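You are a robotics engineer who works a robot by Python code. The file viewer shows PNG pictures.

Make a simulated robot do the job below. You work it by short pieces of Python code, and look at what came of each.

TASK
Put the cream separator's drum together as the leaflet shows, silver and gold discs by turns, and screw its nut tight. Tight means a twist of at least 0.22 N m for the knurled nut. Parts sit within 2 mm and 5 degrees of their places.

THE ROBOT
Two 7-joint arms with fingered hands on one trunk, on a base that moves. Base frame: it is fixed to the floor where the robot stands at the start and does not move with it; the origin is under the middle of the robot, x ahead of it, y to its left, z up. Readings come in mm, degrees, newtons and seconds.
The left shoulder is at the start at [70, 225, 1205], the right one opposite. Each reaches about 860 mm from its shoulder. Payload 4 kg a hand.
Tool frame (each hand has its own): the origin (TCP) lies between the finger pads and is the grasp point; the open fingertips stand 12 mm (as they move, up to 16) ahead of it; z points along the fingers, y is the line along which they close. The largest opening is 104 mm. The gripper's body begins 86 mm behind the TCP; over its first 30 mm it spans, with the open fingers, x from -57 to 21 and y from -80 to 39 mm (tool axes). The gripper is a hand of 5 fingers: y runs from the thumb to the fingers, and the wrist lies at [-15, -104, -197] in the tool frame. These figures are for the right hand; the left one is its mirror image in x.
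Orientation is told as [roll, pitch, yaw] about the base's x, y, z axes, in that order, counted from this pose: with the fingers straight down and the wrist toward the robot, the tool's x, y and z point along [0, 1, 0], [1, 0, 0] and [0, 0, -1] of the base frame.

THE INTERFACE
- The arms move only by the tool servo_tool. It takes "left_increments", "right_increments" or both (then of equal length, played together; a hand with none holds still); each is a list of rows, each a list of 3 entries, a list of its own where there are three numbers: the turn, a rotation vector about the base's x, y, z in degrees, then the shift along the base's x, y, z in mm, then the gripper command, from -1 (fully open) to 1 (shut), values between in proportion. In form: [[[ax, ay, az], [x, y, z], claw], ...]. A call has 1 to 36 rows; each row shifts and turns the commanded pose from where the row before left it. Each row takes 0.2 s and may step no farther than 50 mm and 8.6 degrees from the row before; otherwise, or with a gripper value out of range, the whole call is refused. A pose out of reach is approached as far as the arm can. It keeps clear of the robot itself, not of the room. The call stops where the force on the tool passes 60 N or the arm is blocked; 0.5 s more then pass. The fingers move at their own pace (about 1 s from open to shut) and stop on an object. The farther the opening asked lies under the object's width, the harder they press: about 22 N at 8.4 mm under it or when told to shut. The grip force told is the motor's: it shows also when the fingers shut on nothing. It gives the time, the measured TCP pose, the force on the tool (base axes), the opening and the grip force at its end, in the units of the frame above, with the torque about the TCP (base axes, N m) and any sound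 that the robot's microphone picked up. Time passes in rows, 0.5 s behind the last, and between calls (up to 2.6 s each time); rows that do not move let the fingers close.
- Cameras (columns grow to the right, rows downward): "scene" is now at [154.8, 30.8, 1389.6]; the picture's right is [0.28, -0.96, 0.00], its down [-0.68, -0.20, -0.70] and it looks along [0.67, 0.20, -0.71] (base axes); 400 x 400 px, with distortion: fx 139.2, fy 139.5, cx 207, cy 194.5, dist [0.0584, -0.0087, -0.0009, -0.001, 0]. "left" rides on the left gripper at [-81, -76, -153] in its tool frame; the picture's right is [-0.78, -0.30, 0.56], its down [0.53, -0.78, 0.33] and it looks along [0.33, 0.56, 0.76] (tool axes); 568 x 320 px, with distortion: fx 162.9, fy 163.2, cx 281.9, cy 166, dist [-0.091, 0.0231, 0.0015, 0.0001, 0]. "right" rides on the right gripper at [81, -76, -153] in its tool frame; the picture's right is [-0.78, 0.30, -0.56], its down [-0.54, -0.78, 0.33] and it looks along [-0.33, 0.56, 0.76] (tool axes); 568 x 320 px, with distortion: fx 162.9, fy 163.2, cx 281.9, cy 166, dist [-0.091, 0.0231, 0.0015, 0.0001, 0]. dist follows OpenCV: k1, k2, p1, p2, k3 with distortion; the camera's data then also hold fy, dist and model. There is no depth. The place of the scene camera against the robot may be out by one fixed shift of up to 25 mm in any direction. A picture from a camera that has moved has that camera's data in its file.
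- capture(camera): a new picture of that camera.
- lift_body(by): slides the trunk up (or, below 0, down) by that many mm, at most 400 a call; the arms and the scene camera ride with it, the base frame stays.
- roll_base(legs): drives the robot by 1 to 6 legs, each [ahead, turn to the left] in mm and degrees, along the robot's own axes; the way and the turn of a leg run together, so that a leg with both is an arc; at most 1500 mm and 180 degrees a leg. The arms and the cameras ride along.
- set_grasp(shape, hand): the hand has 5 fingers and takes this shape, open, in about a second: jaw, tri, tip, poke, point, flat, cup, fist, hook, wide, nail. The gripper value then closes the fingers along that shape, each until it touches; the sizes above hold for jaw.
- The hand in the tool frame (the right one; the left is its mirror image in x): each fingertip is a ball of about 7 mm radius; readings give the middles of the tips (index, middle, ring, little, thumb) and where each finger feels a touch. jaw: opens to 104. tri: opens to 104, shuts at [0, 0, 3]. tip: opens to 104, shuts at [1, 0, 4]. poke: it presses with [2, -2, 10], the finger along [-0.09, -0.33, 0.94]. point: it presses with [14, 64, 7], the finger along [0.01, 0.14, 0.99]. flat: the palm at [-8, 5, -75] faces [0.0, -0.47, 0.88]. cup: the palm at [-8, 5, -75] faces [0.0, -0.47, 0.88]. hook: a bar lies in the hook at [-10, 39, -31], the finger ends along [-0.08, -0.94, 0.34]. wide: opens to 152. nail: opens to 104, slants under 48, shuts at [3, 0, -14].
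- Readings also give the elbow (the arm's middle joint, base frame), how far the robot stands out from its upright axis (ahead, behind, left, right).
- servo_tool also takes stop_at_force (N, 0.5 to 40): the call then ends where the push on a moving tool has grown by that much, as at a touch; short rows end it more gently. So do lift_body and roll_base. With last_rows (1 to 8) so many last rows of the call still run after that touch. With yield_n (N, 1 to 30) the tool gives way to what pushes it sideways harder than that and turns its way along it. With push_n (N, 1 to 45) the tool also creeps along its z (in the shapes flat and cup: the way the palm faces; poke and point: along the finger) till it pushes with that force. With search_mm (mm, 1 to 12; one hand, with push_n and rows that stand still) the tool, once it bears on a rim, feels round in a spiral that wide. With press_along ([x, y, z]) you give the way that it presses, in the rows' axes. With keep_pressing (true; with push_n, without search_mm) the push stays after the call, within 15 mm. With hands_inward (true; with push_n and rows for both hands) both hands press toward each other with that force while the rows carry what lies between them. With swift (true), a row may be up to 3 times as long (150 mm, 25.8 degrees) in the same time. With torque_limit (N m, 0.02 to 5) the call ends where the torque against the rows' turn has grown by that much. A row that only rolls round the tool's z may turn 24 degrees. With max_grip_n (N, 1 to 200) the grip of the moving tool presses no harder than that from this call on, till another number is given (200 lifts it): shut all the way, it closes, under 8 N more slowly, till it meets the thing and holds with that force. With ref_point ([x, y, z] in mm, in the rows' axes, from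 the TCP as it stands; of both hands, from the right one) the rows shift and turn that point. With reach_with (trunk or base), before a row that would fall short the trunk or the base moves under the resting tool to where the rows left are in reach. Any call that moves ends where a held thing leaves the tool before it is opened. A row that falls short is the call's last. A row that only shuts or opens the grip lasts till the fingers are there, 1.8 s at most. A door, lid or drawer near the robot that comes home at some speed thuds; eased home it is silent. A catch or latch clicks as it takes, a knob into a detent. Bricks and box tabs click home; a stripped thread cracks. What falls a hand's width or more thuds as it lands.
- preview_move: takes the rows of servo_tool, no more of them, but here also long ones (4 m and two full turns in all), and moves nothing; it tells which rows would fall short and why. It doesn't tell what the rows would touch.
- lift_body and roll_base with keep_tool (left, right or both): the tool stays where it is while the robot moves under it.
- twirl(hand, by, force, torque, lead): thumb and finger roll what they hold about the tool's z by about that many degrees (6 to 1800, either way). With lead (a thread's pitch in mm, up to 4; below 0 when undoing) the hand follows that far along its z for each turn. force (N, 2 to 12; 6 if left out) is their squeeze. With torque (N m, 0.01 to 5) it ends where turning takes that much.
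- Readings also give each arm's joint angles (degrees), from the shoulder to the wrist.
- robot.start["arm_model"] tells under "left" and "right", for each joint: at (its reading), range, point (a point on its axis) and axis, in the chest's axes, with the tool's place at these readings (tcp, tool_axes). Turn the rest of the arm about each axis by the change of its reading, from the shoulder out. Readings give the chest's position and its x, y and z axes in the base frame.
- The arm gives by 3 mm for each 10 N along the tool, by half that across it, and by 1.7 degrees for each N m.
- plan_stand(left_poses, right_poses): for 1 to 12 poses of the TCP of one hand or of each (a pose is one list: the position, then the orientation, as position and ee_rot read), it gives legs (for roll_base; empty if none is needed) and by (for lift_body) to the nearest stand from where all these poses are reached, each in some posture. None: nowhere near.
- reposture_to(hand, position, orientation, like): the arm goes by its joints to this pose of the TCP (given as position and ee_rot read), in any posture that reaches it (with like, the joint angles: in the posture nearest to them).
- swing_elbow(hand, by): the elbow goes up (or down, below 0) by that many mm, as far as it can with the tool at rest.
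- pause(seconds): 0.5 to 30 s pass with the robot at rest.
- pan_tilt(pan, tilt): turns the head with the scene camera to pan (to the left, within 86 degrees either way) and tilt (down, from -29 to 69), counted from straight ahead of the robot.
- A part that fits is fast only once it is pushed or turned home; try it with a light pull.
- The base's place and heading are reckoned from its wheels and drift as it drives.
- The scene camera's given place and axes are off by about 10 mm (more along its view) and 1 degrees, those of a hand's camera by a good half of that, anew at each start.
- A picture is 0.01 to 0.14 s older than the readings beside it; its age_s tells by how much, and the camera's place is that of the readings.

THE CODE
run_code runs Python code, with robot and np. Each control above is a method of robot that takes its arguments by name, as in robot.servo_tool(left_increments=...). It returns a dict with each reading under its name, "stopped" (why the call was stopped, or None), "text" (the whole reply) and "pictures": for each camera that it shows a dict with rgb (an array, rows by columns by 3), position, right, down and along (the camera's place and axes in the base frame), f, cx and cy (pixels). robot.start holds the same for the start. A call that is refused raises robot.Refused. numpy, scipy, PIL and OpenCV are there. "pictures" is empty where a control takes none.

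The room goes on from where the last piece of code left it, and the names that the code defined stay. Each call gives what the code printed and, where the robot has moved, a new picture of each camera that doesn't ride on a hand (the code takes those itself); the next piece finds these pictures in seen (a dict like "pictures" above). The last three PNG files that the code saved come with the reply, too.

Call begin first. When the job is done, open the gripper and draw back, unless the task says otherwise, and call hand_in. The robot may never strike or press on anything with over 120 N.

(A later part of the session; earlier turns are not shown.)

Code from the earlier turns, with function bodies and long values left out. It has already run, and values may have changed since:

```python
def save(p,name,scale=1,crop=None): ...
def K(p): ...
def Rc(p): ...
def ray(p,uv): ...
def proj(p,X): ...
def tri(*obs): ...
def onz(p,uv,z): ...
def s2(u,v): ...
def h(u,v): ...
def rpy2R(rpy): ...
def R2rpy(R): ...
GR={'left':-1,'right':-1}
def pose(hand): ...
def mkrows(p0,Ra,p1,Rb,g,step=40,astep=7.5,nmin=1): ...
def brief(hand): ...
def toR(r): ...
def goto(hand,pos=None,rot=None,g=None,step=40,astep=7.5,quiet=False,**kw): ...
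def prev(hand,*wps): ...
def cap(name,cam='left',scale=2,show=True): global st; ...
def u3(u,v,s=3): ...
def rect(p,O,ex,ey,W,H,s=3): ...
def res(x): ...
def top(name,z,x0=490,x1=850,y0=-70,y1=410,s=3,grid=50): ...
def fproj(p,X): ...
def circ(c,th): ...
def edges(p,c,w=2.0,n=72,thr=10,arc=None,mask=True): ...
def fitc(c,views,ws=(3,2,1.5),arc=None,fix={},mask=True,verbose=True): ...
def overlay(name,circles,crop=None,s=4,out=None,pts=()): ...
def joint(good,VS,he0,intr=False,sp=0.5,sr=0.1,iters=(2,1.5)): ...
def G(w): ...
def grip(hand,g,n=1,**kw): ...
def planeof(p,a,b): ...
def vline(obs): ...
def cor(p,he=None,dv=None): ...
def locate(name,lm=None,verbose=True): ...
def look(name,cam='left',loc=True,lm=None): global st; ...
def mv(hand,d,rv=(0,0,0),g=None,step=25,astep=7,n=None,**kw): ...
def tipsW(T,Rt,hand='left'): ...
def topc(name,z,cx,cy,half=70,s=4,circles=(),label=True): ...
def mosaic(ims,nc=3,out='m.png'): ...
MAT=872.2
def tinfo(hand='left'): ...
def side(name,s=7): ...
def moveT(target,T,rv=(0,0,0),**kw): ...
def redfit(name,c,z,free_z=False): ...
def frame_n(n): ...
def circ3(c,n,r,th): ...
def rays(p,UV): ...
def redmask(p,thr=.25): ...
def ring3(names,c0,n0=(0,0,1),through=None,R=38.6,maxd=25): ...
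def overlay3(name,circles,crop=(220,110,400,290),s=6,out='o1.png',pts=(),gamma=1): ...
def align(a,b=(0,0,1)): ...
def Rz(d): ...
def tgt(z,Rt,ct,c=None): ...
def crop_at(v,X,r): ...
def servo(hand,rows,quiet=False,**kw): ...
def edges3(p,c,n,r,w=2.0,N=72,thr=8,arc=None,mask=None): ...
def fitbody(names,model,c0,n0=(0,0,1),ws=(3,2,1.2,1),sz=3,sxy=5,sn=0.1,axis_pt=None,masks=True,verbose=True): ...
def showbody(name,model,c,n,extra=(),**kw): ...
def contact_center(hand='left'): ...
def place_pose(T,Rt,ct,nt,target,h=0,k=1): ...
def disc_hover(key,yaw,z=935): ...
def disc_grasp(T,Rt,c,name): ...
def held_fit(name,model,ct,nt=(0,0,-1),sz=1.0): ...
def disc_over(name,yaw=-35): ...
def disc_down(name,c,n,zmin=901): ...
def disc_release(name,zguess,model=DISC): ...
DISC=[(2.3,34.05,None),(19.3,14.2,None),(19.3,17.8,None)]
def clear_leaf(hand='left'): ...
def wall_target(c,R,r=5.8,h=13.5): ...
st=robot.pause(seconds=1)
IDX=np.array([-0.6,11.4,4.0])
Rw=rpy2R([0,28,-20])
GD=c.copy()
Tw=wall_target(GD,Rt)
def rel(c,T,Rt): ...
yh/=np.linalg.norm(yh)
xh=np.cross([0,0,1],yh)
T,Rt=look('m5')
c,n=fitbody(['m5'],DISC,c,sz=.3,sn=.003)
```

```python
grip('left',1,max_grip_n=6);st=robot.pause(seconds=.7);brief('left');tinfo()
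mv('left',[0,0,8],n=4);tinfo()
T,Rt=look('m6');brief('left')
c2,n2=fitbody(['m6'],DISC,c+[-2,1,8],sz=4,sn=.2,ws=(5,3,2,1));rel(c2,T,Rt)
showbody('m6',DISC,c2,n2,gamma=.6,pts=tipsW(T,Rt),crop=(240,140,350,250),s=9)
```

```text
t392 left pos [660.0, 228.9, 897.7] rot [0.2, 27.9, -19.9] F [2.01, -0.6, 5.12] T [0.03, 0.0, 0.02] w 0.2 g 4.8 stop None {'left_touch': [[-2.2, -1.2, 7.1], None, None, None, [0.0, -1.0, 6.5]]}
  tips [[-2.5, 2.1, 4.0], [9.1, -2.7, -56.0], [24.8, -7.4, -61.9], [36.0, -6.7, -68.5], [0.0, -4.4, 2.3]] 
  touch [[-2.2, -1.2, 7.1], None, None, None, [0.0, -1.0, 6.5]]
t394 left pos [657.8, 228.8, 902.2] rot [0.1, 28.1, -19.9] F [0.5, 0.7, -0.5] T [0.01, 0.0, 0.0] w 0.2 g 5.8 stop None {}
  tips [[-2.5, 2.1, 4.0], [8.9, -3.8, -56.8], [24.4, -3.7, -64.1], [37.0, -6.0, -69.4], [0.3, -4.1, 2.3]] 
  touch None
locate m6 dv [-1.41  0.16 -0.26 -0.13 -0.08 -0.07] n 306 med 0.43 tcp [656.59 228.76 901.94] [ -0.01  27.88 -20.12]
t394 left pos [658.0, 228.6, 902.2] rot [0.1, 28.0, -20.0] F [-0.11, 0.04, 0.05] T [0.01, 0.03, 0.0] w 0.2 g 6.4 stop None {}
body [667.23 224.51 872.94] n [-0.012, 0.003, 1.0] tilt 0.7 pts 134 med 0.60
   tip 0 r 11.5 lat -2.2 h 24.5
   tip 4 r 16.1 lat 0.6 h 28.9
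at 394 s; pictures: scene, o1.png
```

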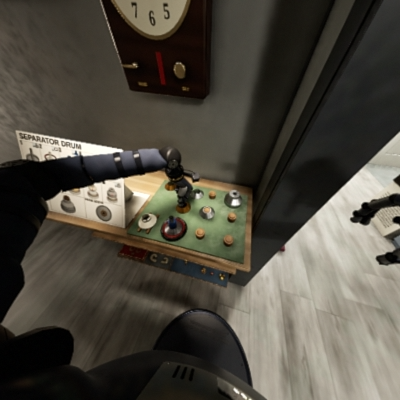

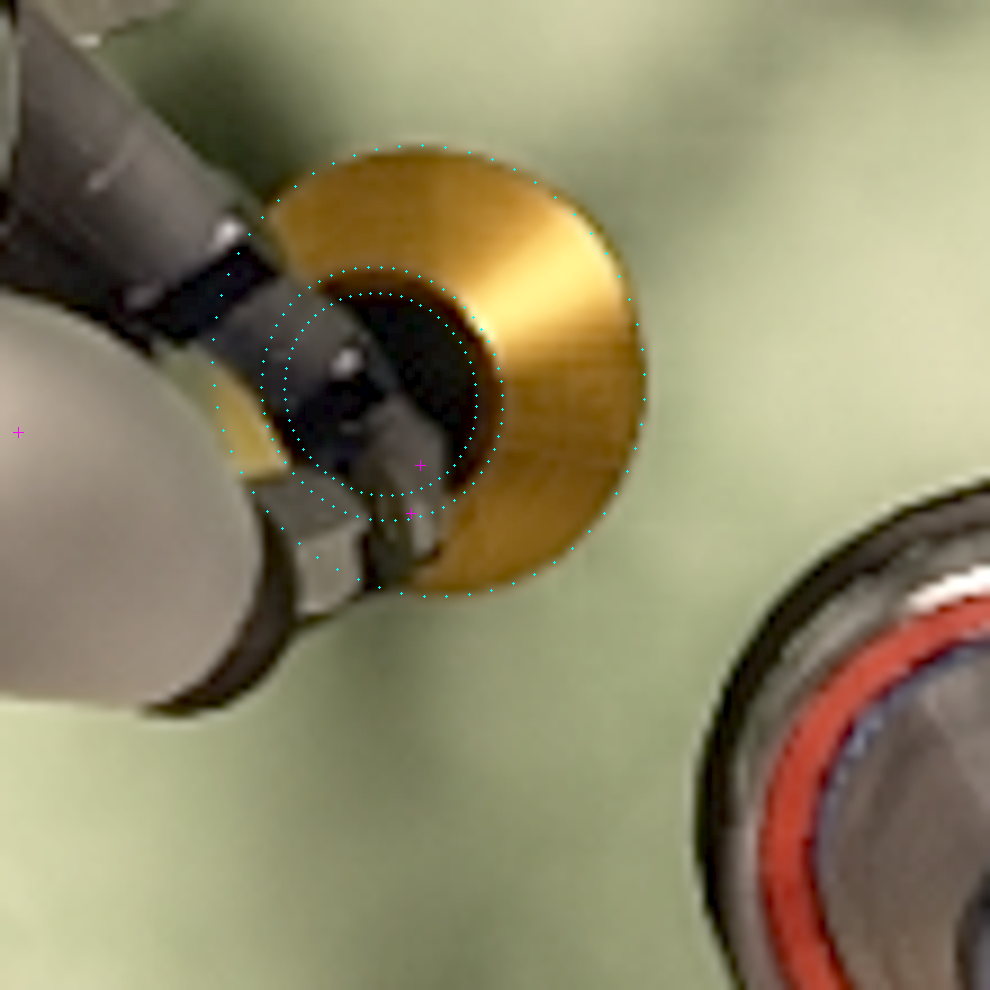

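```python
MID=np.array([-0.5,-1.0,3.6])
def yxh(R):
    yh=R[:,1].copy();yh[2]=0;yh/=np.linalg.norm(yh);return yh,np.cross([0,0,1],yh)
def wall_T(c,R,r=17.5,h=16.3):
    yh,xh=yxh(R);return np.array([c[0],c[1],MAT+h])-yh*r-R@MID
def relM(c,T,Rt):
    yh,xh=yxh(Rt);v=T+Rt@MID-np.array([c[0],c[1],MAT]);print('   M r %.1f lat %.1f h %.1f'%(-v@yh,v@xh,v[2]))
mv('left',[0,0,15],n=2,quiet=True)
grip('left',G(20),max_grip_n=200);grip('left',G(6.5));st=robot.pause(seconds=1);tinfo()
GD=np.array([667.2,224.5,MAT]);Rw=rpy2R([0,20,-20])
goto('left',wall_T(GD,Rw,12,32),Rw,step=8,astep=4,quiet=True)
T,Rt=look('m7');c,n=fitbody(['m7'],DISC,GD,sz=.3,sn=.003);GD=c.copy();relM(c,T,Rt)
moveT(wall_T(GD,Rt,13.5,23),T,n=5,stop_at_force=1.5)
T,Rt=look('m8');relM(GD,T,Rt)
moveT(wall_T(GD,Rt,17.5,16.3),T,n=8,stop_at_force=1.5)
T,Rt=look('m9');c,n=fitbody(['m9'],DISC,GD,sz=.3,sn=.003);relM(c,T,Rt);rel(c,T,Rt);brief('left')
showbody('m9',DISC,c,n,gamma=.6,pts=tipsW(T,Rt),crop=(240,140,350,250),s=9)
```

```text
tips [[-1.5, 10.1, 3.7], [8.1, -4.1, -47.4], [25.5, -6.8, -55.5], [36.6, -7.8, -60.8], [-0.5, -11.8, 3.6]] 
  touch None
locate m7 dv [-1.13  0.11  0.19 -0.06 -0.08 -0.03] n 312 med 0.42 tcp [657.07 228.11 906.09] [ -0.23  19.9  -20.14]
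body [667.22 224.55 872.11] n [-0.001, 0.001, 1.0] tilt 0.0 pts 127 med 0.61
   M r 12.9 lat -0.7 h 30.8
t401 left pos [655.6, 228.5, 897.4] rot [-0.1, 20.0, -20.1] F [1.0, 0.4, 0.4] T [0.03, 0.0, 0.0] w 5.5 g 0.1 stop None {}
locate m8 dv [-0.11  0.46  0.31 -0.03 -0.15 -0.09] n 295 med 0.4 tcp [655.59 228.86 897.91] [ -0.17  19.85 -20.18]
   M r 14.6 lat -0.5 h 22.7
t404 left pos [654.8, 231.1, 892.6] rot [-0.1, 20.0, -20.1] F [-0.4, 0.1, 0.9] T [0.02, -0.02, 0.0] w 5.5 g 0.0 stop None {}
locate m9 dv [-1.11 -0.01 -1.18 -0.11 -0.05 -0.01] n 276 med 0.44 tcp [653.69 231.09 891.42] [ -0.29  19.92 -20.14]
body [667.35 224.45 872.12] n [-0.0, 0.001, 1.0] tilt 0.0 pts 125 med 0.65
   M r 17.3 lat 1.0 h 16.2
   tip 0 r 6.9 lat 0.0 h 12.4
   tip 4 r 27.4 lat 1.0 h 19.9
t404 left pos [654.8, 231.1, 892.6] rot [-0.2, 20.0, -20.1] F [-0.39, 0.09, 0.22] T [0.0, -0.01, 0.01] w 5.5 g 0.0 stop None {}
at 404 s; pictures: scene, o1.png
```

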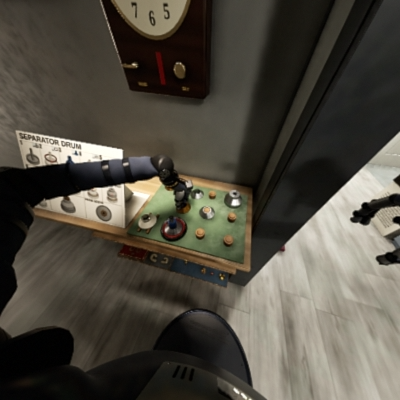

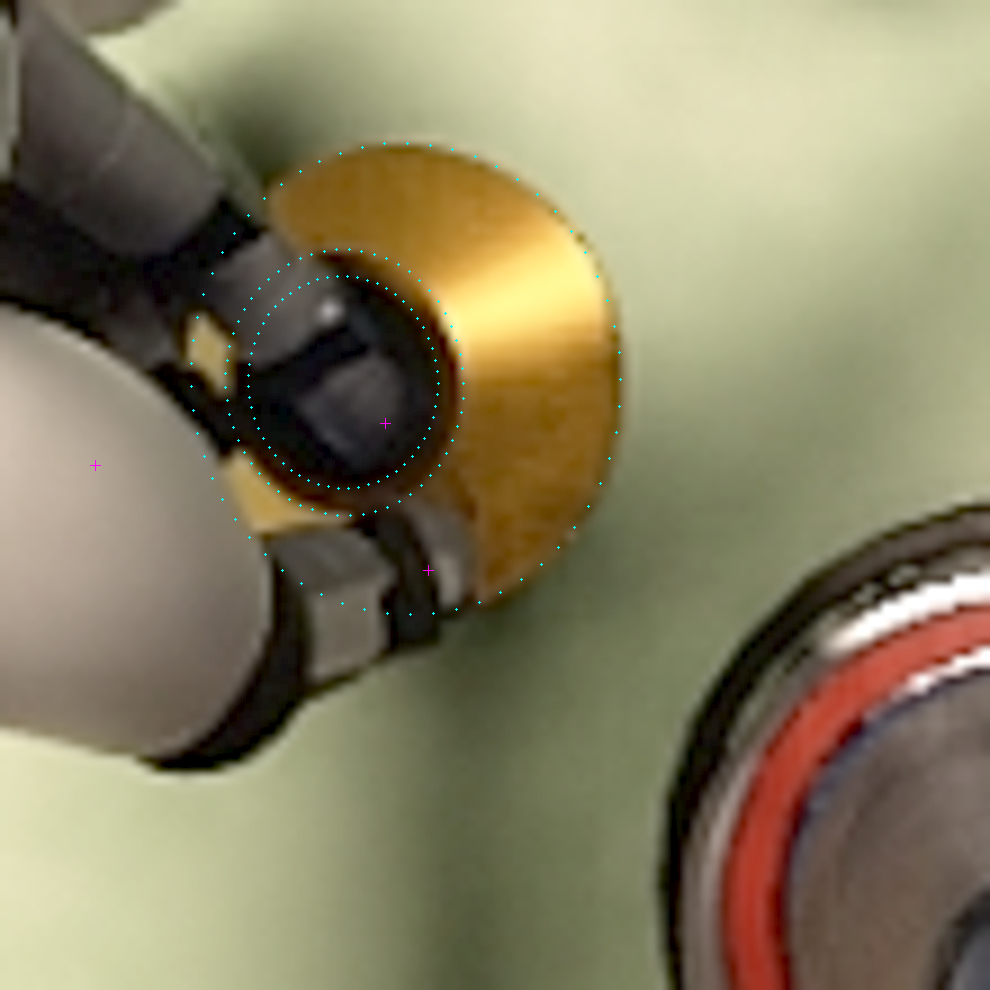

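```python
yh,xh=yxh(Rt)
mv('left',-0.7*yh-[0,0,0.7],n=1,quiet=True)
grip('left',G(0.8),max_grip_n=6);st=robot.pause(seconds=.7);brief('left');tinfo()
T,Rt=look('m10');c2,n2=fitbody(['m10'],DISC,c,sz=2,sn=.1);relM(c2,T,Rt)
showbody('m10',DISC,c2,n2,gamma=.6,pts=tipsW(T,Rt),crop=(240,140,350,250),s=9)
```

```text
t406 left pos [653.0, 230.9, 891.9] rot [-0.1, 20.0, -20.1] F [-0.31, 0.19, 2.04] T [0.0, 0.01, 0.01] w 0.1 g 6.4 stop None {'left_touch': [[-0.9, 0.9, 4.8], None, None, None, [-1.7, -4.5, 5.3]]}
  tips [[-2.3, 5.5, 4.0], [9.6, -3.2, -57.1], [24.5, -6.0, -63.8], [36.4, -5.7, -69.1], [-0.5, -8.4, 2.8]] 
  touch [[-0.9, 0.9, 4.8], None, None, None, [-1.7, -4.5, 5.3]]
locate m10 dv [-0.24 -0.36  0.38 -0.07 -0.14 -0.16] n 284 med 0.47 tcp [652.66 230.64 892.18] [ -0.12  19.84 -20.26]
body [666.74 223.87 871.94] n [0.006, 0.018, 1.0] tilt 1.1 pts 123 med 0.65
   M r 17.7 lat 1.0 h 16.9
at 407 s; pictures: scene, o1.png
```

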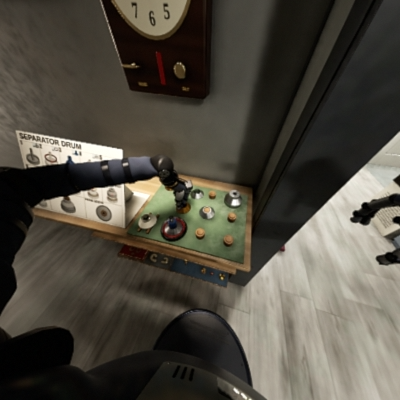

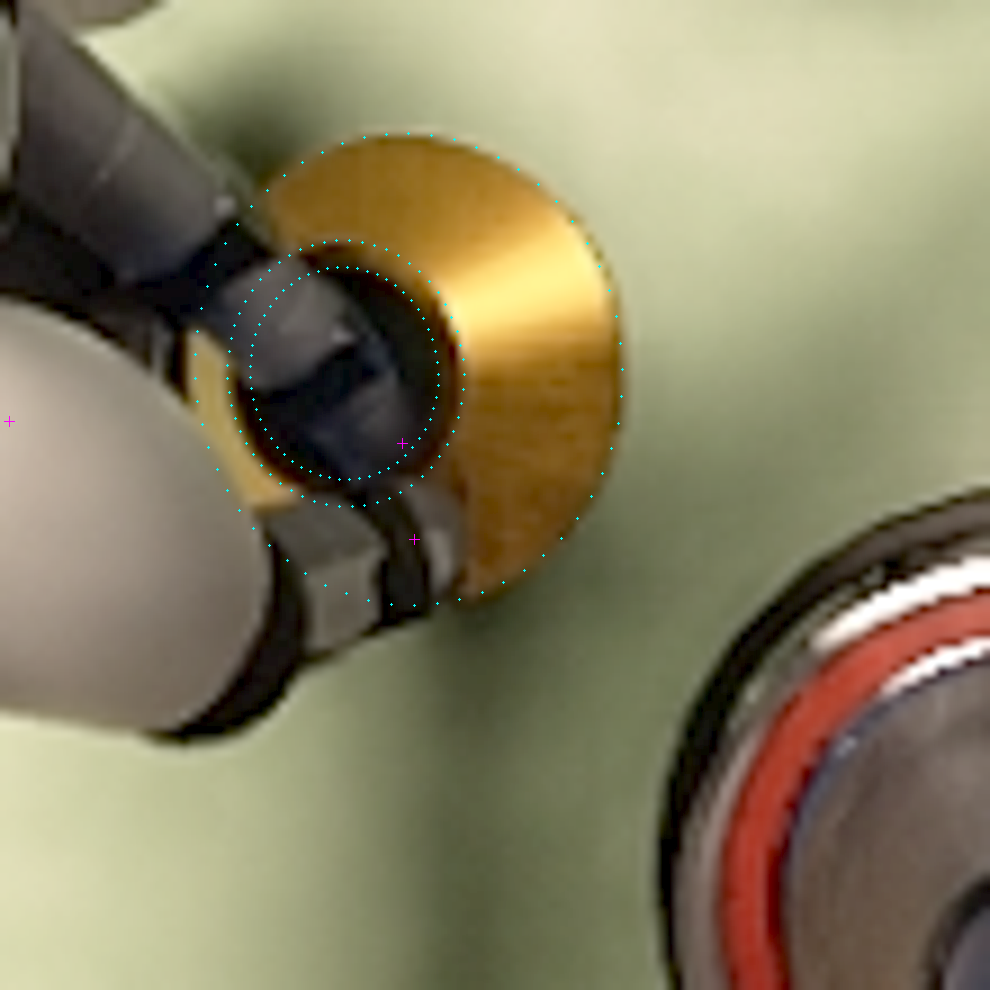

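```python
mv('left',[0,0,3],n=3);tinfo()
if not st['stopped']: mv('left',[0,0,5],n=3);tinfo()
st=robot.pause(seconds=1)
T,Rt=look('m11');brief('left');tinfo();c2,n2=fitbody(['m11'],DISC,c+[0,0,6],sz=4,sn=.2,ws=(5,3,2,1));relM(c2,T,Rt)
showbody('m11',DISC,c2,n2,gamma=.6,pts=tipsW(T,Rt),crop=(240,140,350,250),s=9)
```

```text
t408 left pos [653.7, 231.6, 896.1] rot [-0.2, 20.0, -20.1] F [0.1, -0.5, 0.4] T [0.0, 0.02, -0.01] w 0.4 g 5.7 stop None {'left_touch': [[-0.8, 1.5, 4.8], None, None, None, [-1.1, -3.3, 4.8]]}
  tips [[-2.3, 5.5, 4.0], [9.0, -2.3, -58.8], [25.1, -5.1, -64.6], [36.3, -4.9, -70.9], [-0.2, -8.4, 2.0]] 
  touch [[-0.8, 1.5, 4.8], None, None, None, [-1.1, -3.3, 4.8]]
t409 left pos [652.7, 231.1, 899.6] rot [-0.2, 20.0, -20.1] F [-0.3, 0.6, -0.5] T [0.0, 0.04, -0.02] w 0.4 g 5.9 stop None {'left_touch': [[-0.6, 2.2, 5.3], None, None, None, [-0.3, -3.0, 4.8]]}
  tips [[-2.3, 5.5, 4.0], [9.0, -2.3, -58.8], [25.1, -5.1, -64.6], [36.3, -4.9, -70.9], [-1.3, -8.4, 2.9]] 
  touch [[-0.6, 2.2, 5.3], None, None, None, [-0.3, -3.0, 4.8]]
locate m11 dv [-0.75 -0.24 -0.01 -0.1  -0.09 -0.06] n 294 med 0.42 tcp [652.05 230.76 899.59] [ -0.27  19.89 -20.18]
t410 left pos [652.8, 231.0, 899.6] rot [-0.2, 20.0, -20.1] F [-0.18, -0.02, -0.51] T [0.0, 0.04, 0.0] w 0.4 g 6.3 stop None {'left_touch': [[-1.0, 1.6, 5.5], None, None, None, [-0.7, -3.4, 4.5]]}
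  tips [[-2.3, 5.5, 4.0], [9.0, -2.3, -58.8], [25.1, -5.1, -64.6], [36.3, -4.9, -70.9], [-1.3, -8.4, 2.9]] 
  touch [[-1.0, 1.6, 5.5], None, None, None, [-0.7, -3.4, 4.5]]
body [665.67 225.19 876.33] n [0.074, -0.048, 0.996] tilt 5.0 pts 128 med 0.52
   M r 16.9 lat 0.0 h 24.3
at 410 s; pictures: scene, o1.png
```

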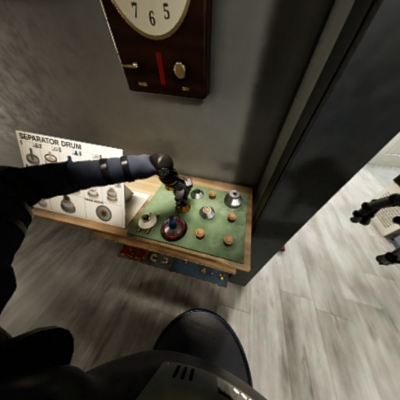

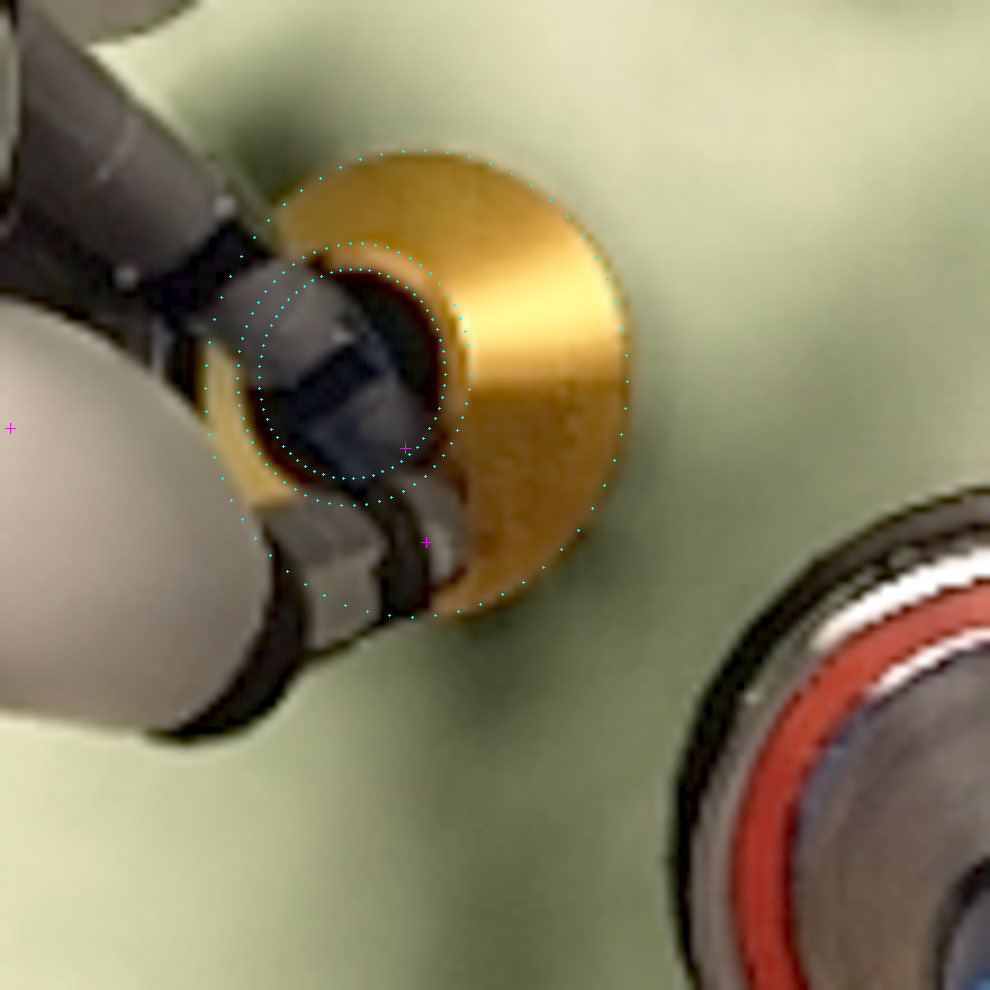

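```python
ct,nt=Rt.T@(c2-T),Rt.T@n2
mv('left',[0,0,10],n=4)
for k in range(2):
    T,Rt=look('m12');c2,n2=fitbody(['m12'],DISC,T+Rt@ct,Rt@nt,sz=2,sn=.2,ws=(4,3,2,1));ct,nt=Rt.T@(c2-T),Rt.T@n2;print(ct,nt);tinfo()
    st=robot.pause(seconds=1.5)
showbody('m12',DISC,c2,n2,gamma=.6,pts=tipsW(T,Rt),crop=(240,140,350,250),s=9)
```

```text
t411 left pos [654.1, 231.2, 910.8] rot [-0.2, 20.0, -20.1] F [0.6, -1.0, 0.2] T [0.03, -0.01, -0.01] w 0.4 g 6.4 stop None {'left_touch': [[-0.6, 1.2, 5.1], None, None, None, [-1.0, -2.8, 5.7]]}
locate m12 dv [-0.25  0.89  1.2  -0.1  -0.08  0.04] n 323 med 0.43 tcp [653.75 232.19 911.9 ] [ -0.27  19.89 -20.09]
body [666.25 224.98 886.25] n [0.075, -0.049, 0.996] tilt 5.2 pts 131 med 0.53
[-2.38 22.09 19.29] [-0.03 -0.26 -0.97]
  tips [[-2.3, 5.5, 4.0], [9.0, -2.3, -58.8], [25.1, -5.1, -64.6], [36.3, -4.9, -70.9], [-1.3, -8.4, 2.9]] 
  touch [[-1.2, 1.2, 5.2], None, None, None, [-1.0, -3.0, 5.2]]
locate m12 dv [-0.25  0.94  1.21 -0.11 -0.08  0.04] n 325 med 0.41 tcp [653.75 232.14 911.91] [ -0.28  19.89 -20.09]
body [664.94 227.54 883.48] n [0.166, -0.097, 0.981] tilt 11.1 pts 126 med 0.57
[-0.36 21.05 22.62] [-0.04 -0.16 -0.99]
  tips [[-1.0, 5.9, 4.0], [9.0, -2.3, -58.8], [24.6, -3.4, -65.3], [36.3, -4.9, -70.9], [-2.3, -7.2, 3.6]] 
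  touch [[-1.8, 0.9, 5.0], None, None, None, [-2.0, -2.5, 4.7]]
at 415 s; pictures: scene, o1.png
```

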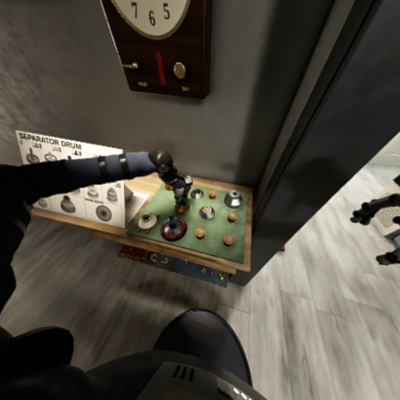

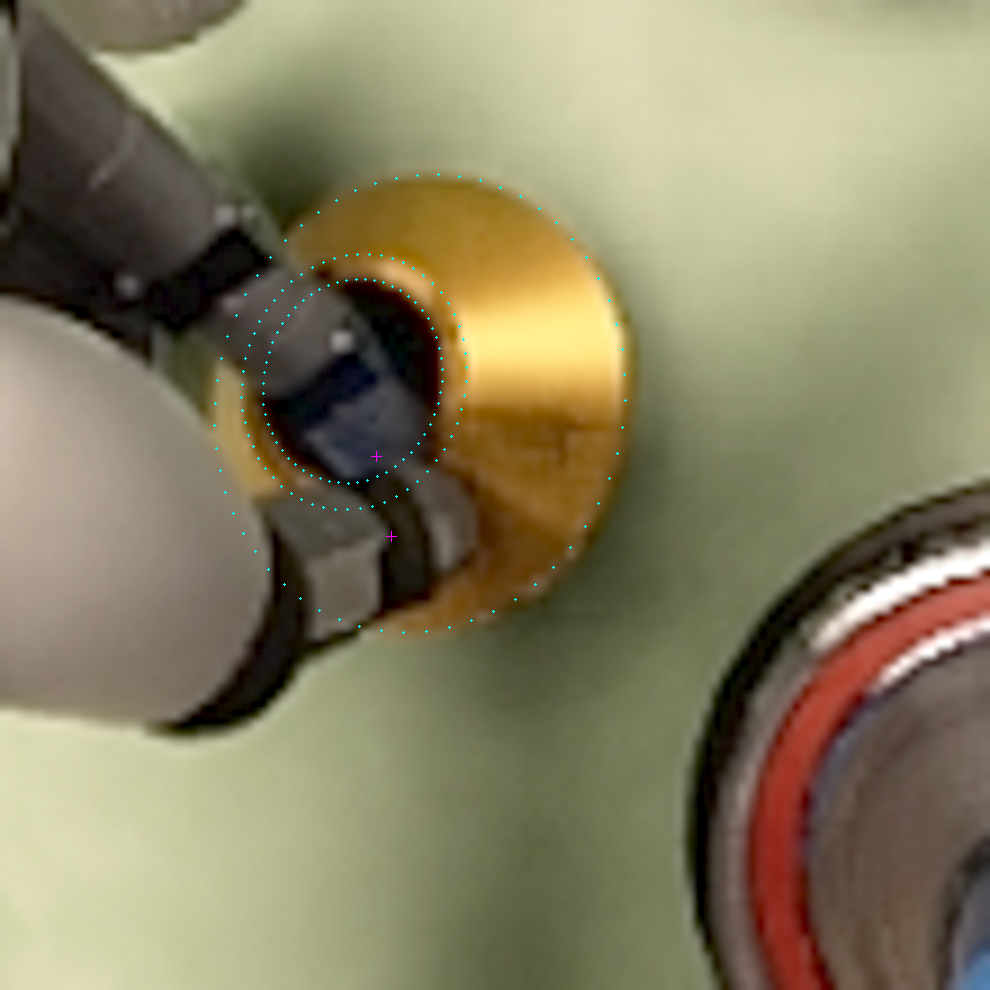

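```python
mv('left',[0,0,-12],n=4,stop_at_force=3);tinfo()
grip('left',G(6.5));st=robot.pause(seconds=.7);brief('left')
T,Rt=look('m13');c2,n2=fitbody(['m13'],DISC,(666,225,MAT),sz=2,sn=.1,ws=(5,3,2,1));relM(c2,T,Rt)
showbody('m13',DISC,c2,n2,gamma=.6,pts=tipsW(T,Rt),crop=(240,140,350,250),s=9)
```

```text
t416 left pos [654.1, 231.5, 910.8] rot [-0.2, 20.0, -20.1] F [-0.1, -0.5, -0.4] T [0.02, 0.02, 0.0] w 0.0 g 5.8 stop stopped in row 2 (left hand): the held thing left the tool; the commanded pose is now the measured one {}
  tips [[-2.3, 3.6, 3.9], [9.0, -2.3, -58.8], [24.6, -3.4, -65.3], [36.3, -4.9, -70.9], [0.2, -4.5, 2.0]] 
  touch None
t418 left pos [654.1, 231.5, 910.7] rot [-0.2, 20.0, -20.1] F [-0.13, -0.12, 0.09] T [0.02, 0.03, 0.0] w 5.6 g 0.1 stop None {}
locate m13 dv [-0.27  0.91  1.3  -0.1  -0.08  0.03] n 322 med 0.44 tcp [653.83 232.41 912.  ] [ -0.27  19.89 -20.09]
body [661.92 226.36 872.33] n [-0.006, -0.004, 1.0] tilt 0.4 pts 121 med 0.67
   M r 11.8 lat 2.4 h 36.8
at 419 s; pictures: scene, o1.png
```

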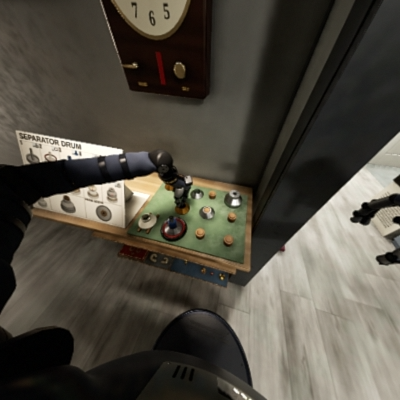

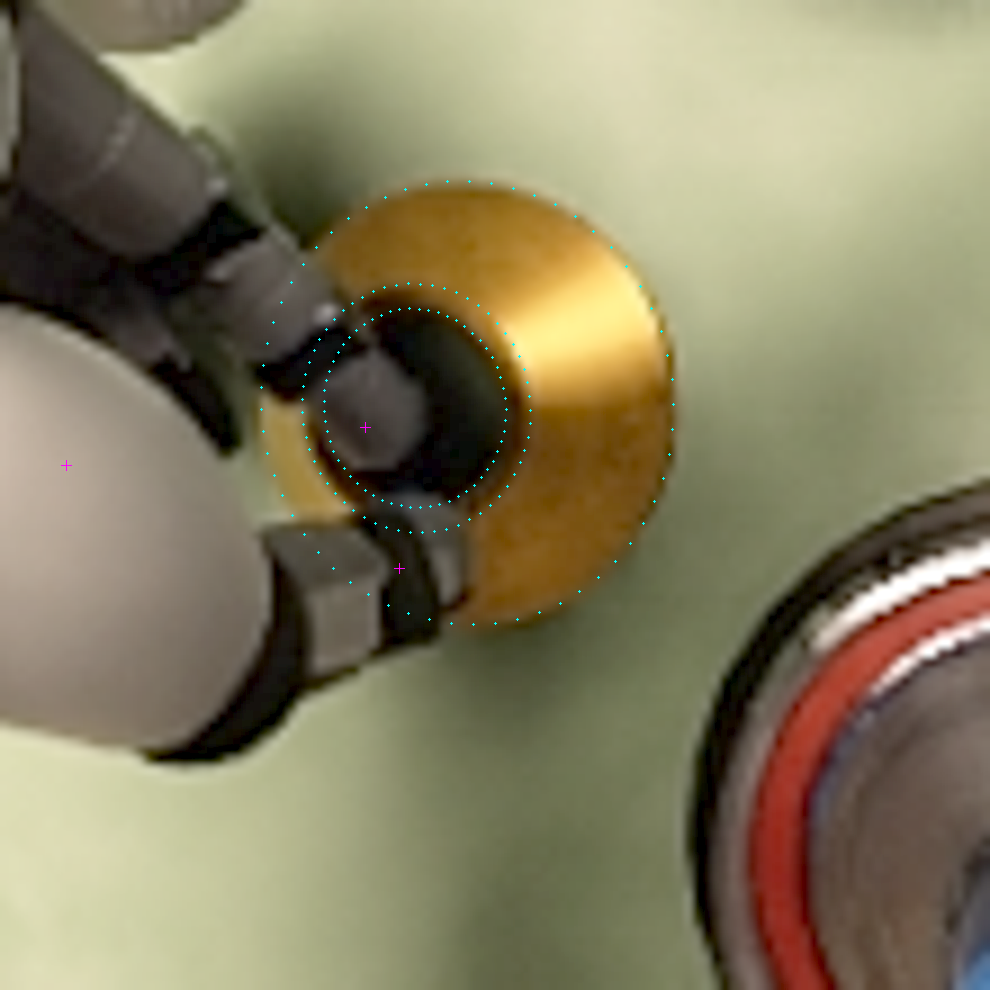

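```python
def wall_insert(name,c,theta=16,yaw=-20,rr=20,hh=13):
    Rw=rpy2R([0,theta,yaw])
    goto('left',wall_T(c,Rw,12,32),Rw,step=10,astep=4,quiet=True)
    T,Rt=look(name+'a');c,n=fitbody([name+'a'],DISC,(c[0],c[1],MAT),sz=.3,sn=.003,ws=(4,2,1.2,1));relM(c,T,Rt)
    moveT(wall_T(c,Rt,14.5,22),T,n=5,stop_at_force=1.5,quiet=True)
    T,Rt=look(name+'b');relM(c,T,Rt)
    moveT(wall_T(c,Rt,17.8,16),T,n=7,stop_at_force=1.5,quiet=True)
    T,Rt=look(name+'c');c,n=fitbody([name+'c'],DISC,c,sz=.3,sn=.003);relM(c,T,Rt)
    moveT(wall_T(c,Rt,rr,hh),T,n=6,stop_at_force=1.5,quiet=True)
    T,Rt=look(name+'d');c,n=fitbody([name+'d'],DISC,c,sz=.3,sn=.003);relM(c,T,Rt);rel(c,T,Rt);brief('left')
    showbody(name+'d',DISC,c,n,gamma=.6,pts=tipsW(T,Rt),crop=(240,140,350,250),s=8)
    return T,Rt,c
T,Rt,c=wall_insert('n0',c2)
```

```text
locate n0a dv [-0.91 -0.29 -0.24 -0.06 -0.06 -0.11] n 323 med 0.42 tcp [651.39 229.91 906.26] [ -0.04  15.83 -20.12]
body [661.61 226.16 872.29] n [-0.001, 0.0, 1.0] tilt 0.0 pts 132 med 0.65
   M r 12.8 lat -0.5 h 30.9
locate n0b dv [-0.44  0.3   1.25 -0.05 -0.04 -0.09] n 296 med 0.43 tcp [649.86 231.8  899.25] [ -0.04  15.84 -20.1 ]
   M r 14.9 lat 0.7 h 23.9
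t424 left pos [648.7, 230.0, 893.1] rot [0.0, 15.9, -20.0] F [-0.9, 0.7, 0.9] T [0.02, -0.02, -0.01] w 5.7 g 0.0 stop stopped in row 7 (left hand): the force on the tool changed by as much as was asked; the commanded pose now lies on the row's line, as far along as the tool got {'left_touch': [None, None, None, None, [-0.2, -6.6, 6.3]]}
locate n0c dv [-0.05  0.13 -0.   -0.07 -0.09 -0.12] n 288 med 0.42 tcp [648.75 230.23 893.1 ] [ -0.04  15.79 -20.13]
body [663.1  225.41 872.22] n [0.001, 0.0, 1.0] tilt 0.0 pts 118 med 0.74
   M r 17.1 lat -0.9 h 17.7
t425 left pos [648.5, 230.4, 891.3] rot [0.0, 15.9, -20.0] F [-1.0, 0.2, 0.8] T [0.0, 0.0, -0.01] w 5.7 g 0.1 stop stopped in row 4 (left hand): the force on the tool changed by as much as was asked; the commanded pose now lies on the row's line, as far along as the tool got {'left_touch': [None, None, None, None, [-1.7, -5.4, 6.3]]}
locate n0d dv [-1.2   0.09  0.78 -0.02 -0.01 -0.08] n 284 med 0.43 tcp [647.4  230.39 892.08] [ -0.01  15.88 -20.08]
body [664.22 224.84 872.42] n [-0.0, 0.001, 1.0] tilt 0.1 pts 125 med 0.66
   M r 19.7 lat -1.1 h 16.7
   tip 0 r 8.8 lat -1.6 h 13.4
   tip 4 r 28.7 lat -0.8 h 20.1
t426 left pos [648.6, 230.3, 891.3] rot [0.0, 15.9, -20.0] F [-0.08, 0.08, 0.36] T [-0.05, -0.05, -0.01] w 6.0 g 0.1 stop None {'left_touch': [None, None, None, None, [0.1, -5.2, 6.7]]}
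at 426 s; pictures: scene, o1.png
```

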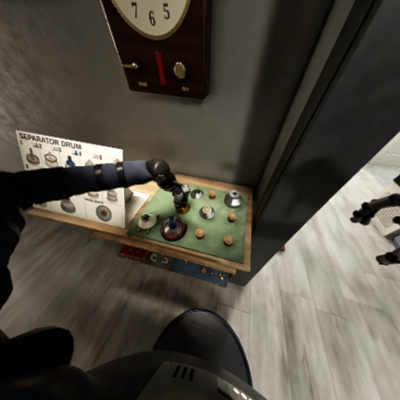

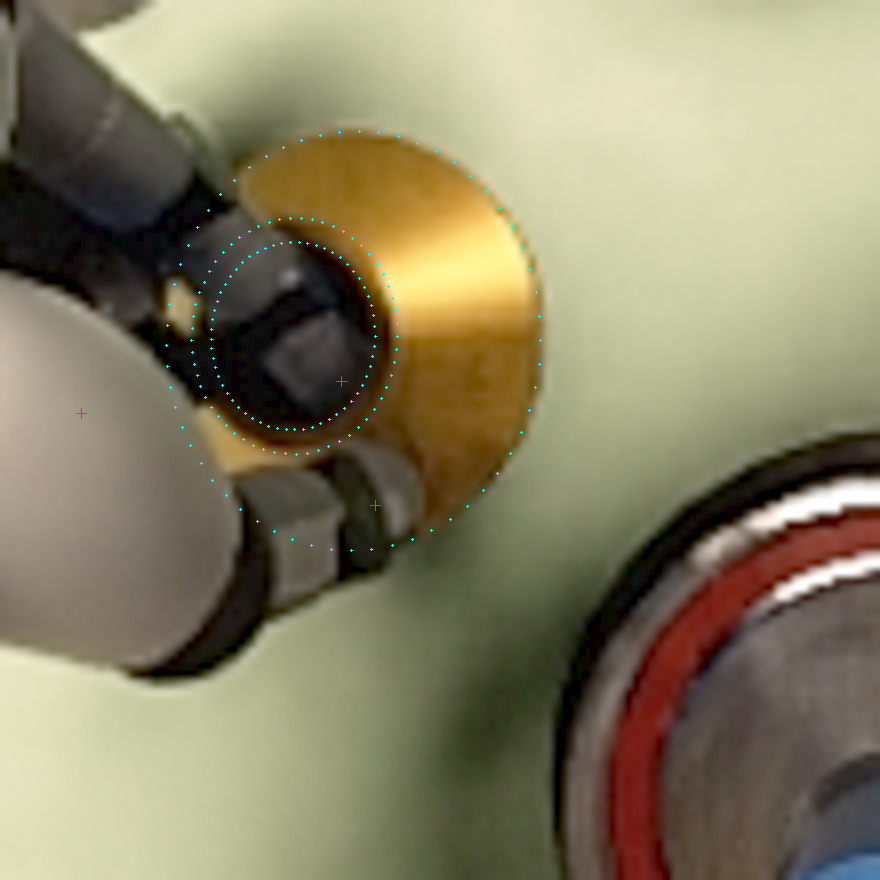

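```python
grip('left',G(10));st=robot.pause(seconds=.7);tinfo()
T,Rt=look('n1');c,n=fitbody(['n1'],DISC,c,sz=.3,sn=.003);relM(c,T,Rt)
moveT(wall_T(c,Rt,21.3,13),T,n=7,stop_at_force=2)
T,Rt=look('n2');c,n=fitbody(['n2'],DISC,c,sz=.3,sn=.003);relM(c,T,Rt);rel(c,T,Rt);brief('left')
showbody('n2',DISC,c,n,gamma=.6,pts=tipsW(T,Rt),crop=(240,140,350,250),s=8)
```

```text
tips [[-1.6, 12.1, 4.2], [8.3, -3.2, -47.4], [25.0, -7.3, -55.6], [35.6, -8.3, -62.0], [1.7, -12.7, 2.7]] 
  touch None
locate n1 dv [-1.32  0.08  0.72 -0.01 -0.01 -0.08] n 281 med 0.43 tcp [647.28 230.48 891.82] [ -0.01  15.88 -20.08]
body [664.34 224.81 872.47] n [-0.0, 0.0, 1.0] tilt 0.0 pts 118 med 0.77
   M r 19.9 lat -1.0 h 16.4
t429 left pos [648.0, 232.3, 888.1] rot [0.0, 15.9, -20.0] F [0.1, 0.4, -0.3] T [0.01, 0.03, 0.04] w 8.9 g 0.1 stop None {}
locate n2 dv [-0.16 -0.57  0.49 -0.08 -0.04 -0.11] n 273 med 0.45 tcp [647.84 231.73 888.59] [ -0.07  15.84 -20.13]
body [664.08 224.74 872.59] n [0.0, 0.001, 1.0] tilt 0.1 pts 132 med 0.68
   M r 19.6 lat 0.5 h 13.2
   tip 0 r 7.2 lat -0.6 h 8.7
   tip 4 r 30.6 lat 2.7 h 16.9
t430 left pos [648.0, 232.3, 888.1] rot [0.0, 15.9, -20.0] F [0.17, 0.02, 0.29] T [-0.04, 0.02, -0.04] w 8.9 g 0.0 stop None {}
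at 430 s; pictures: scene, o1.png
```

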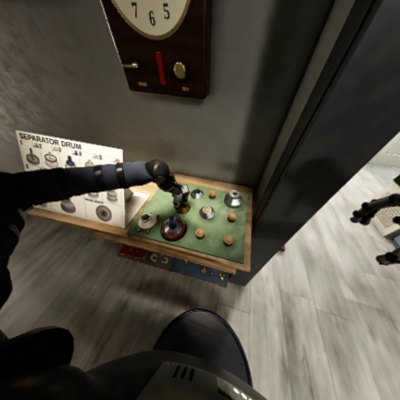

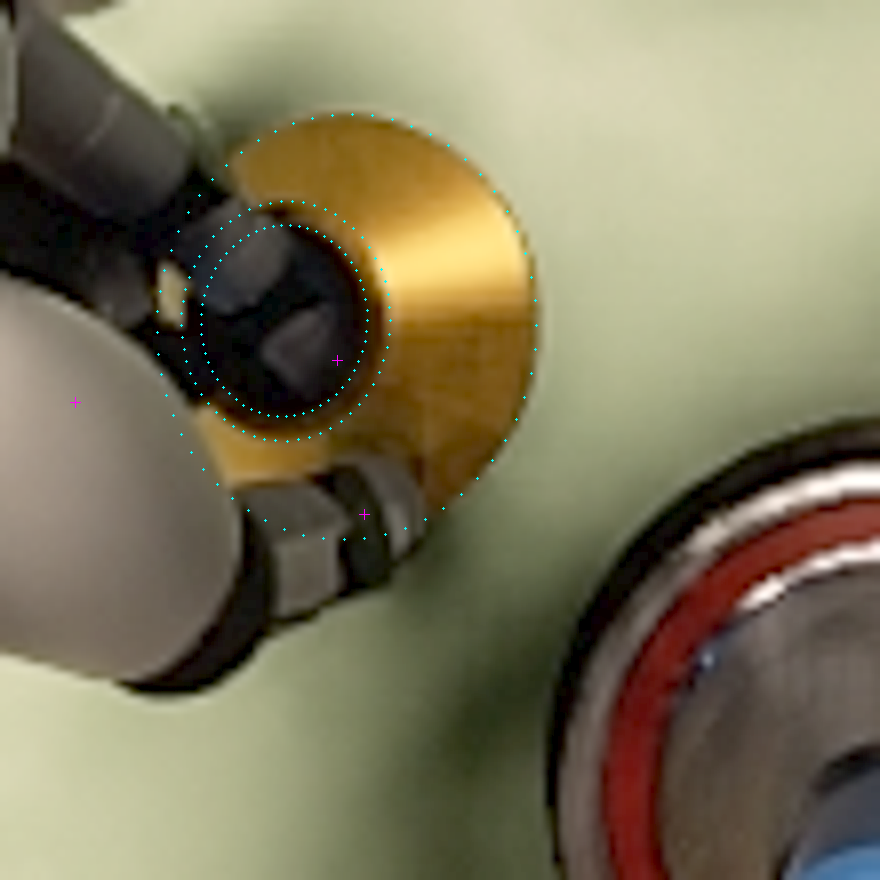

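```python
grip('left',G(0.8),max_grip_n=6);st=robot.pause(seconds=.5);brief('left');tinfo()
mv('left',[0,0,8],n=4);tinfo()
c2,n2=c+[0,0,7],np.array([0,0,1.])
for k in range(3):
    T,Rt=look('n3');c2,n2=fitbody(['n3'],DISC,c2,n2,sz=2,sn=.2,ws=(5,3,2,1));ct,nt=Rt.T@(c2-T),Rt.T@n2;print(ct,nt,st['left_touch'])
    st=robot.pause(seconds=1.5)
showbody('n3',DISC,c2,n2,gamma=.6,pts=tipsW(T,Rt),crop=(240,140,350,250),s=8)
```

```text
t431 left pos [648.7, 231.7, 888.4] rot [0.0, 16.0, -20.0] F [-1.58, 0.36, 1.5] T [0.03, 0.04, -0.01] w 3.2 g 6.0 stop None {'left_touch': [[-1.2, 3.2, -2.9], None, None, None, [-0.5, -4.5, 4.6]]}
  tips [[-1.5, 4.8, 3.6], [8.0, -2.9, -56.4], [24.7, -5.9, -62.4], [35.4, -6.6, -69.2], [0.2, -8.9, 2.5]] 
  touch [[-1.2, 3.2, -2.9], None, None, None, [-0.5, -4.5, 4.6]]
t432 left pos [648.8, 231.8, 896.7] rot [0.0, 16.0, -20.0] F [-0.4, -0.5, -0.8] T [0.0, 0.0, 0.0] w 3.3 g 5.7 stop None {'left_touch': [[-1.7, 1.6, -1.9], None, None, None, [-1.4, -3.0, 4.1]]}
  tips [[-1.5, 4.8, 3.6], [7.6, -2.6, -57.9], [25.6, -5.5, -65.5], [36.6, -5.2, -71.3], [-0.2, -8.3, 2.1]] 
  touch [[-1.7, 1.6, -1.9], None, None, None, [-1.4, -3.0, 4.1]]
locate n3 dv [-0.75 -0.34  0.87 -0.11 -0.1  -0.03] n 294 med 0.42 tcp [648.05 231.46 897.67] [ -0.07  15.77 -20.05]
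body [668.   222.13 883.43] n [-0.093, 0.167, 0.981] tilt 11.0 pts 116 med 0.76
[-1.92 24.98  7.74] [ 0.12 -0.41 -0.91] [[-2.2, 2.2, -1.9], None, None, None, [-1.0, -2.8, 3.9]]
locate n3 dv [-0.79 -0.3   0.79 -0.11 -0.1  -0.03] n 294 med 0.42 tcp [648.01 231.4  897.49] [ -0.08  15.77 -20.05]
body [670.88 220.39 883.07] n [-0.194, 0.244, 0.95] tilt 18.2 pts 115 med 0.64
[-2.49 28.23  7.02] [ 0.16 -0.51 -0.84] [[-0.6, 2.5, -2.0], None, None, None, [-1.6, -3.8, 3.2]]
locate n3 dv [-0.8  -0.3   0.81 -0.11 -0.11 -0.02] n 295 med 0.42 tcp [648.   231.4  897.51] [ -0.06  15.76 -20.04]
body [671.01 220.47 884.48] n [-0.248, 0.252, 0.936] tilt 20.7 pts 114 med 0.70
[-2.38 27.95  5.66] [ 0.15 -0.56 -0.81] [[-1.3, 2.9, -1.3], None, None, None, [-0.7, -1.7, 2.9]]
at 438 s; pictures: scene, o1.png
```

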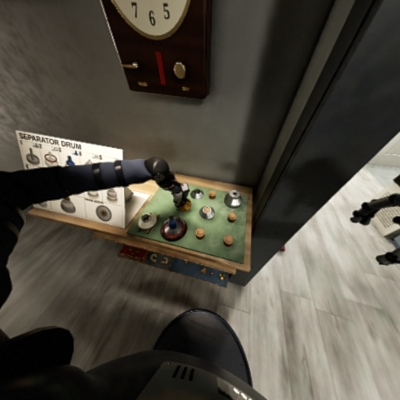

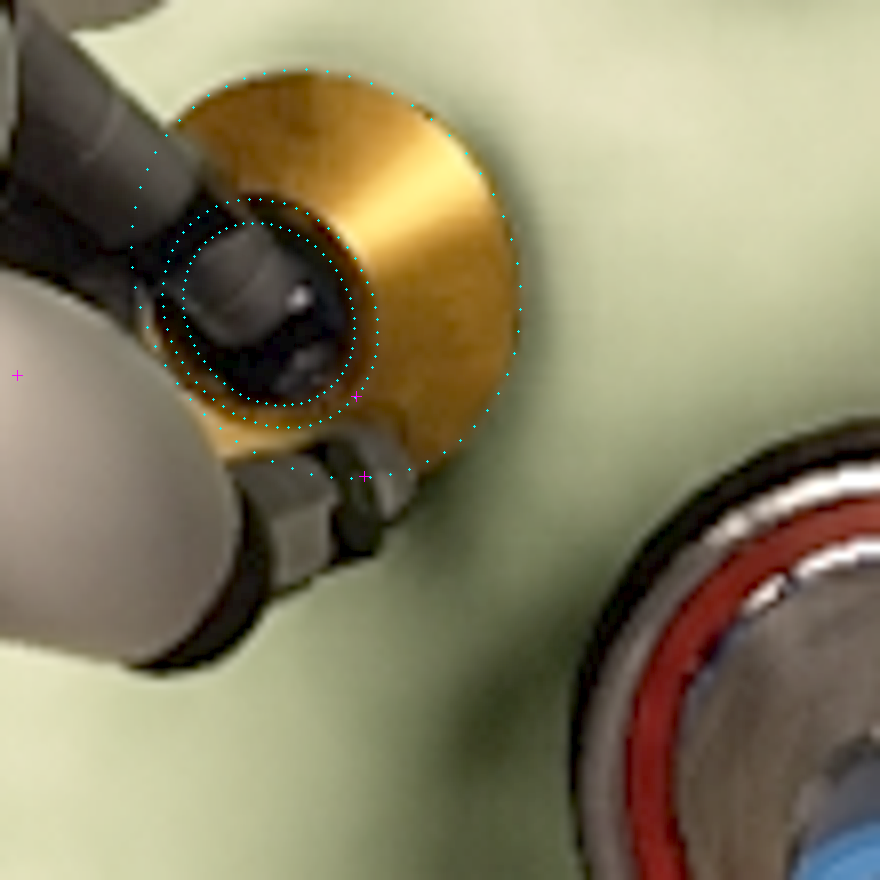

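```python
def track(name,ct,nt,show=False):
    T,Rt=look(name);c2,n2=fitbody([name],DISC,T+Rt@ct,Rt@nt,sz=2,sn=.2,ws=(4,3,2,1));ct,nt=Rt.T@(c2-T),Rt.T@n2;print('   in tool',ct,nt,st.get('left_touch'))
    if show: showbody(name,DISC,c2,n2,gamma=.6,pts=tipsW(T,Rt),crop=(230,130,360,260),s=7)
    return T,Rt,c2,n2,ct,nt
d,rv=place_pose(T,Rt,ct,nt,(668,222,884));print(d,rv)
mv('left',d,rv,astep=4)
for k in range(3):
    T,Rt,c2,n2,ct,nt=track('n4',ct,nt,True)
    if k<2: st=robot.pause(seconds=1.5)
print(st['left_joint angles'],st['left_elbow'])
```

```text
[ 1.3  -2.85  7.14] [14.73 14.53  0.  ]
t440 left pos [648.9, 227.9, 903.8] rot [10.6, 34.3, -15.4] F [0.1, -0.5, -0.5] T [-0.02, 0.02, 0.01] w 0.0 g 6.3 stop None {'left_touch': [[-1.0, 2.6, -1.0], [6.7, 24.6, -27.5], None, None, [-1.3, -2.2, 2.6]]}
locate n4 dv [-0.97  0.68  2.09 -0.1  -0.12 -0.06] n 254 med 0.43 tcp [647.73 228.78 905.79] [ 10.52  34.06 -15.5 ]
body [668.42 221.43 885.66] n [-0.049, 0.042, 0.998] tilt 3.7 pts 123 med 0.73
   in tool [-2.33 29.42  4.04] [ 0.17 -0.61 -0.78] [[-1.3, 2.1, -0.3], None, None, None, [0.0, -2.1, 2.6]]
locate n4 dv [-1.03  0.73  2.09 -0.12 -0.1  -0.06] n 253 med 0.42 tcp [647.57 228.93 905.79] [ 10.4   34.07 -15.52]
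body [668.5  221.38 885.76] n [-0.069, 0.056, 0.996] tilt 5.1 pts 115 med 0.62
   in tool [-2.4  29.6   3.79] [ 0.18 -0.63 -0.76] [[-0.7, 1.3, -0.9], None, None, None, [-0.4, -1.2, 2.9]]
locate n4 dv [-0.95  0.74  2.07 -0.12 -0.11 -0.06] n 255 med 0.43 tcp [647.65 228.94 905.77] [ 10.39  34.06 -15.52]
body [667.89 221.6  886.15] n [-0.03, 0.029, 0.999] tilt 2.4 pts 125 med 0.69
   in tool [-2.39 28.77  3.86] [ 0.16 -0.59 -0.79] [[-0.6, 2.6, -2.3], None, None, None, [0.2, -1.9, 3.3]]
[75.9, 43.5, -84.7, 96.9, 70.8, -89.5, 31.9] [462.2, 439.5, 1147.5]
at 445 s; pictures: scene, o1.png
```

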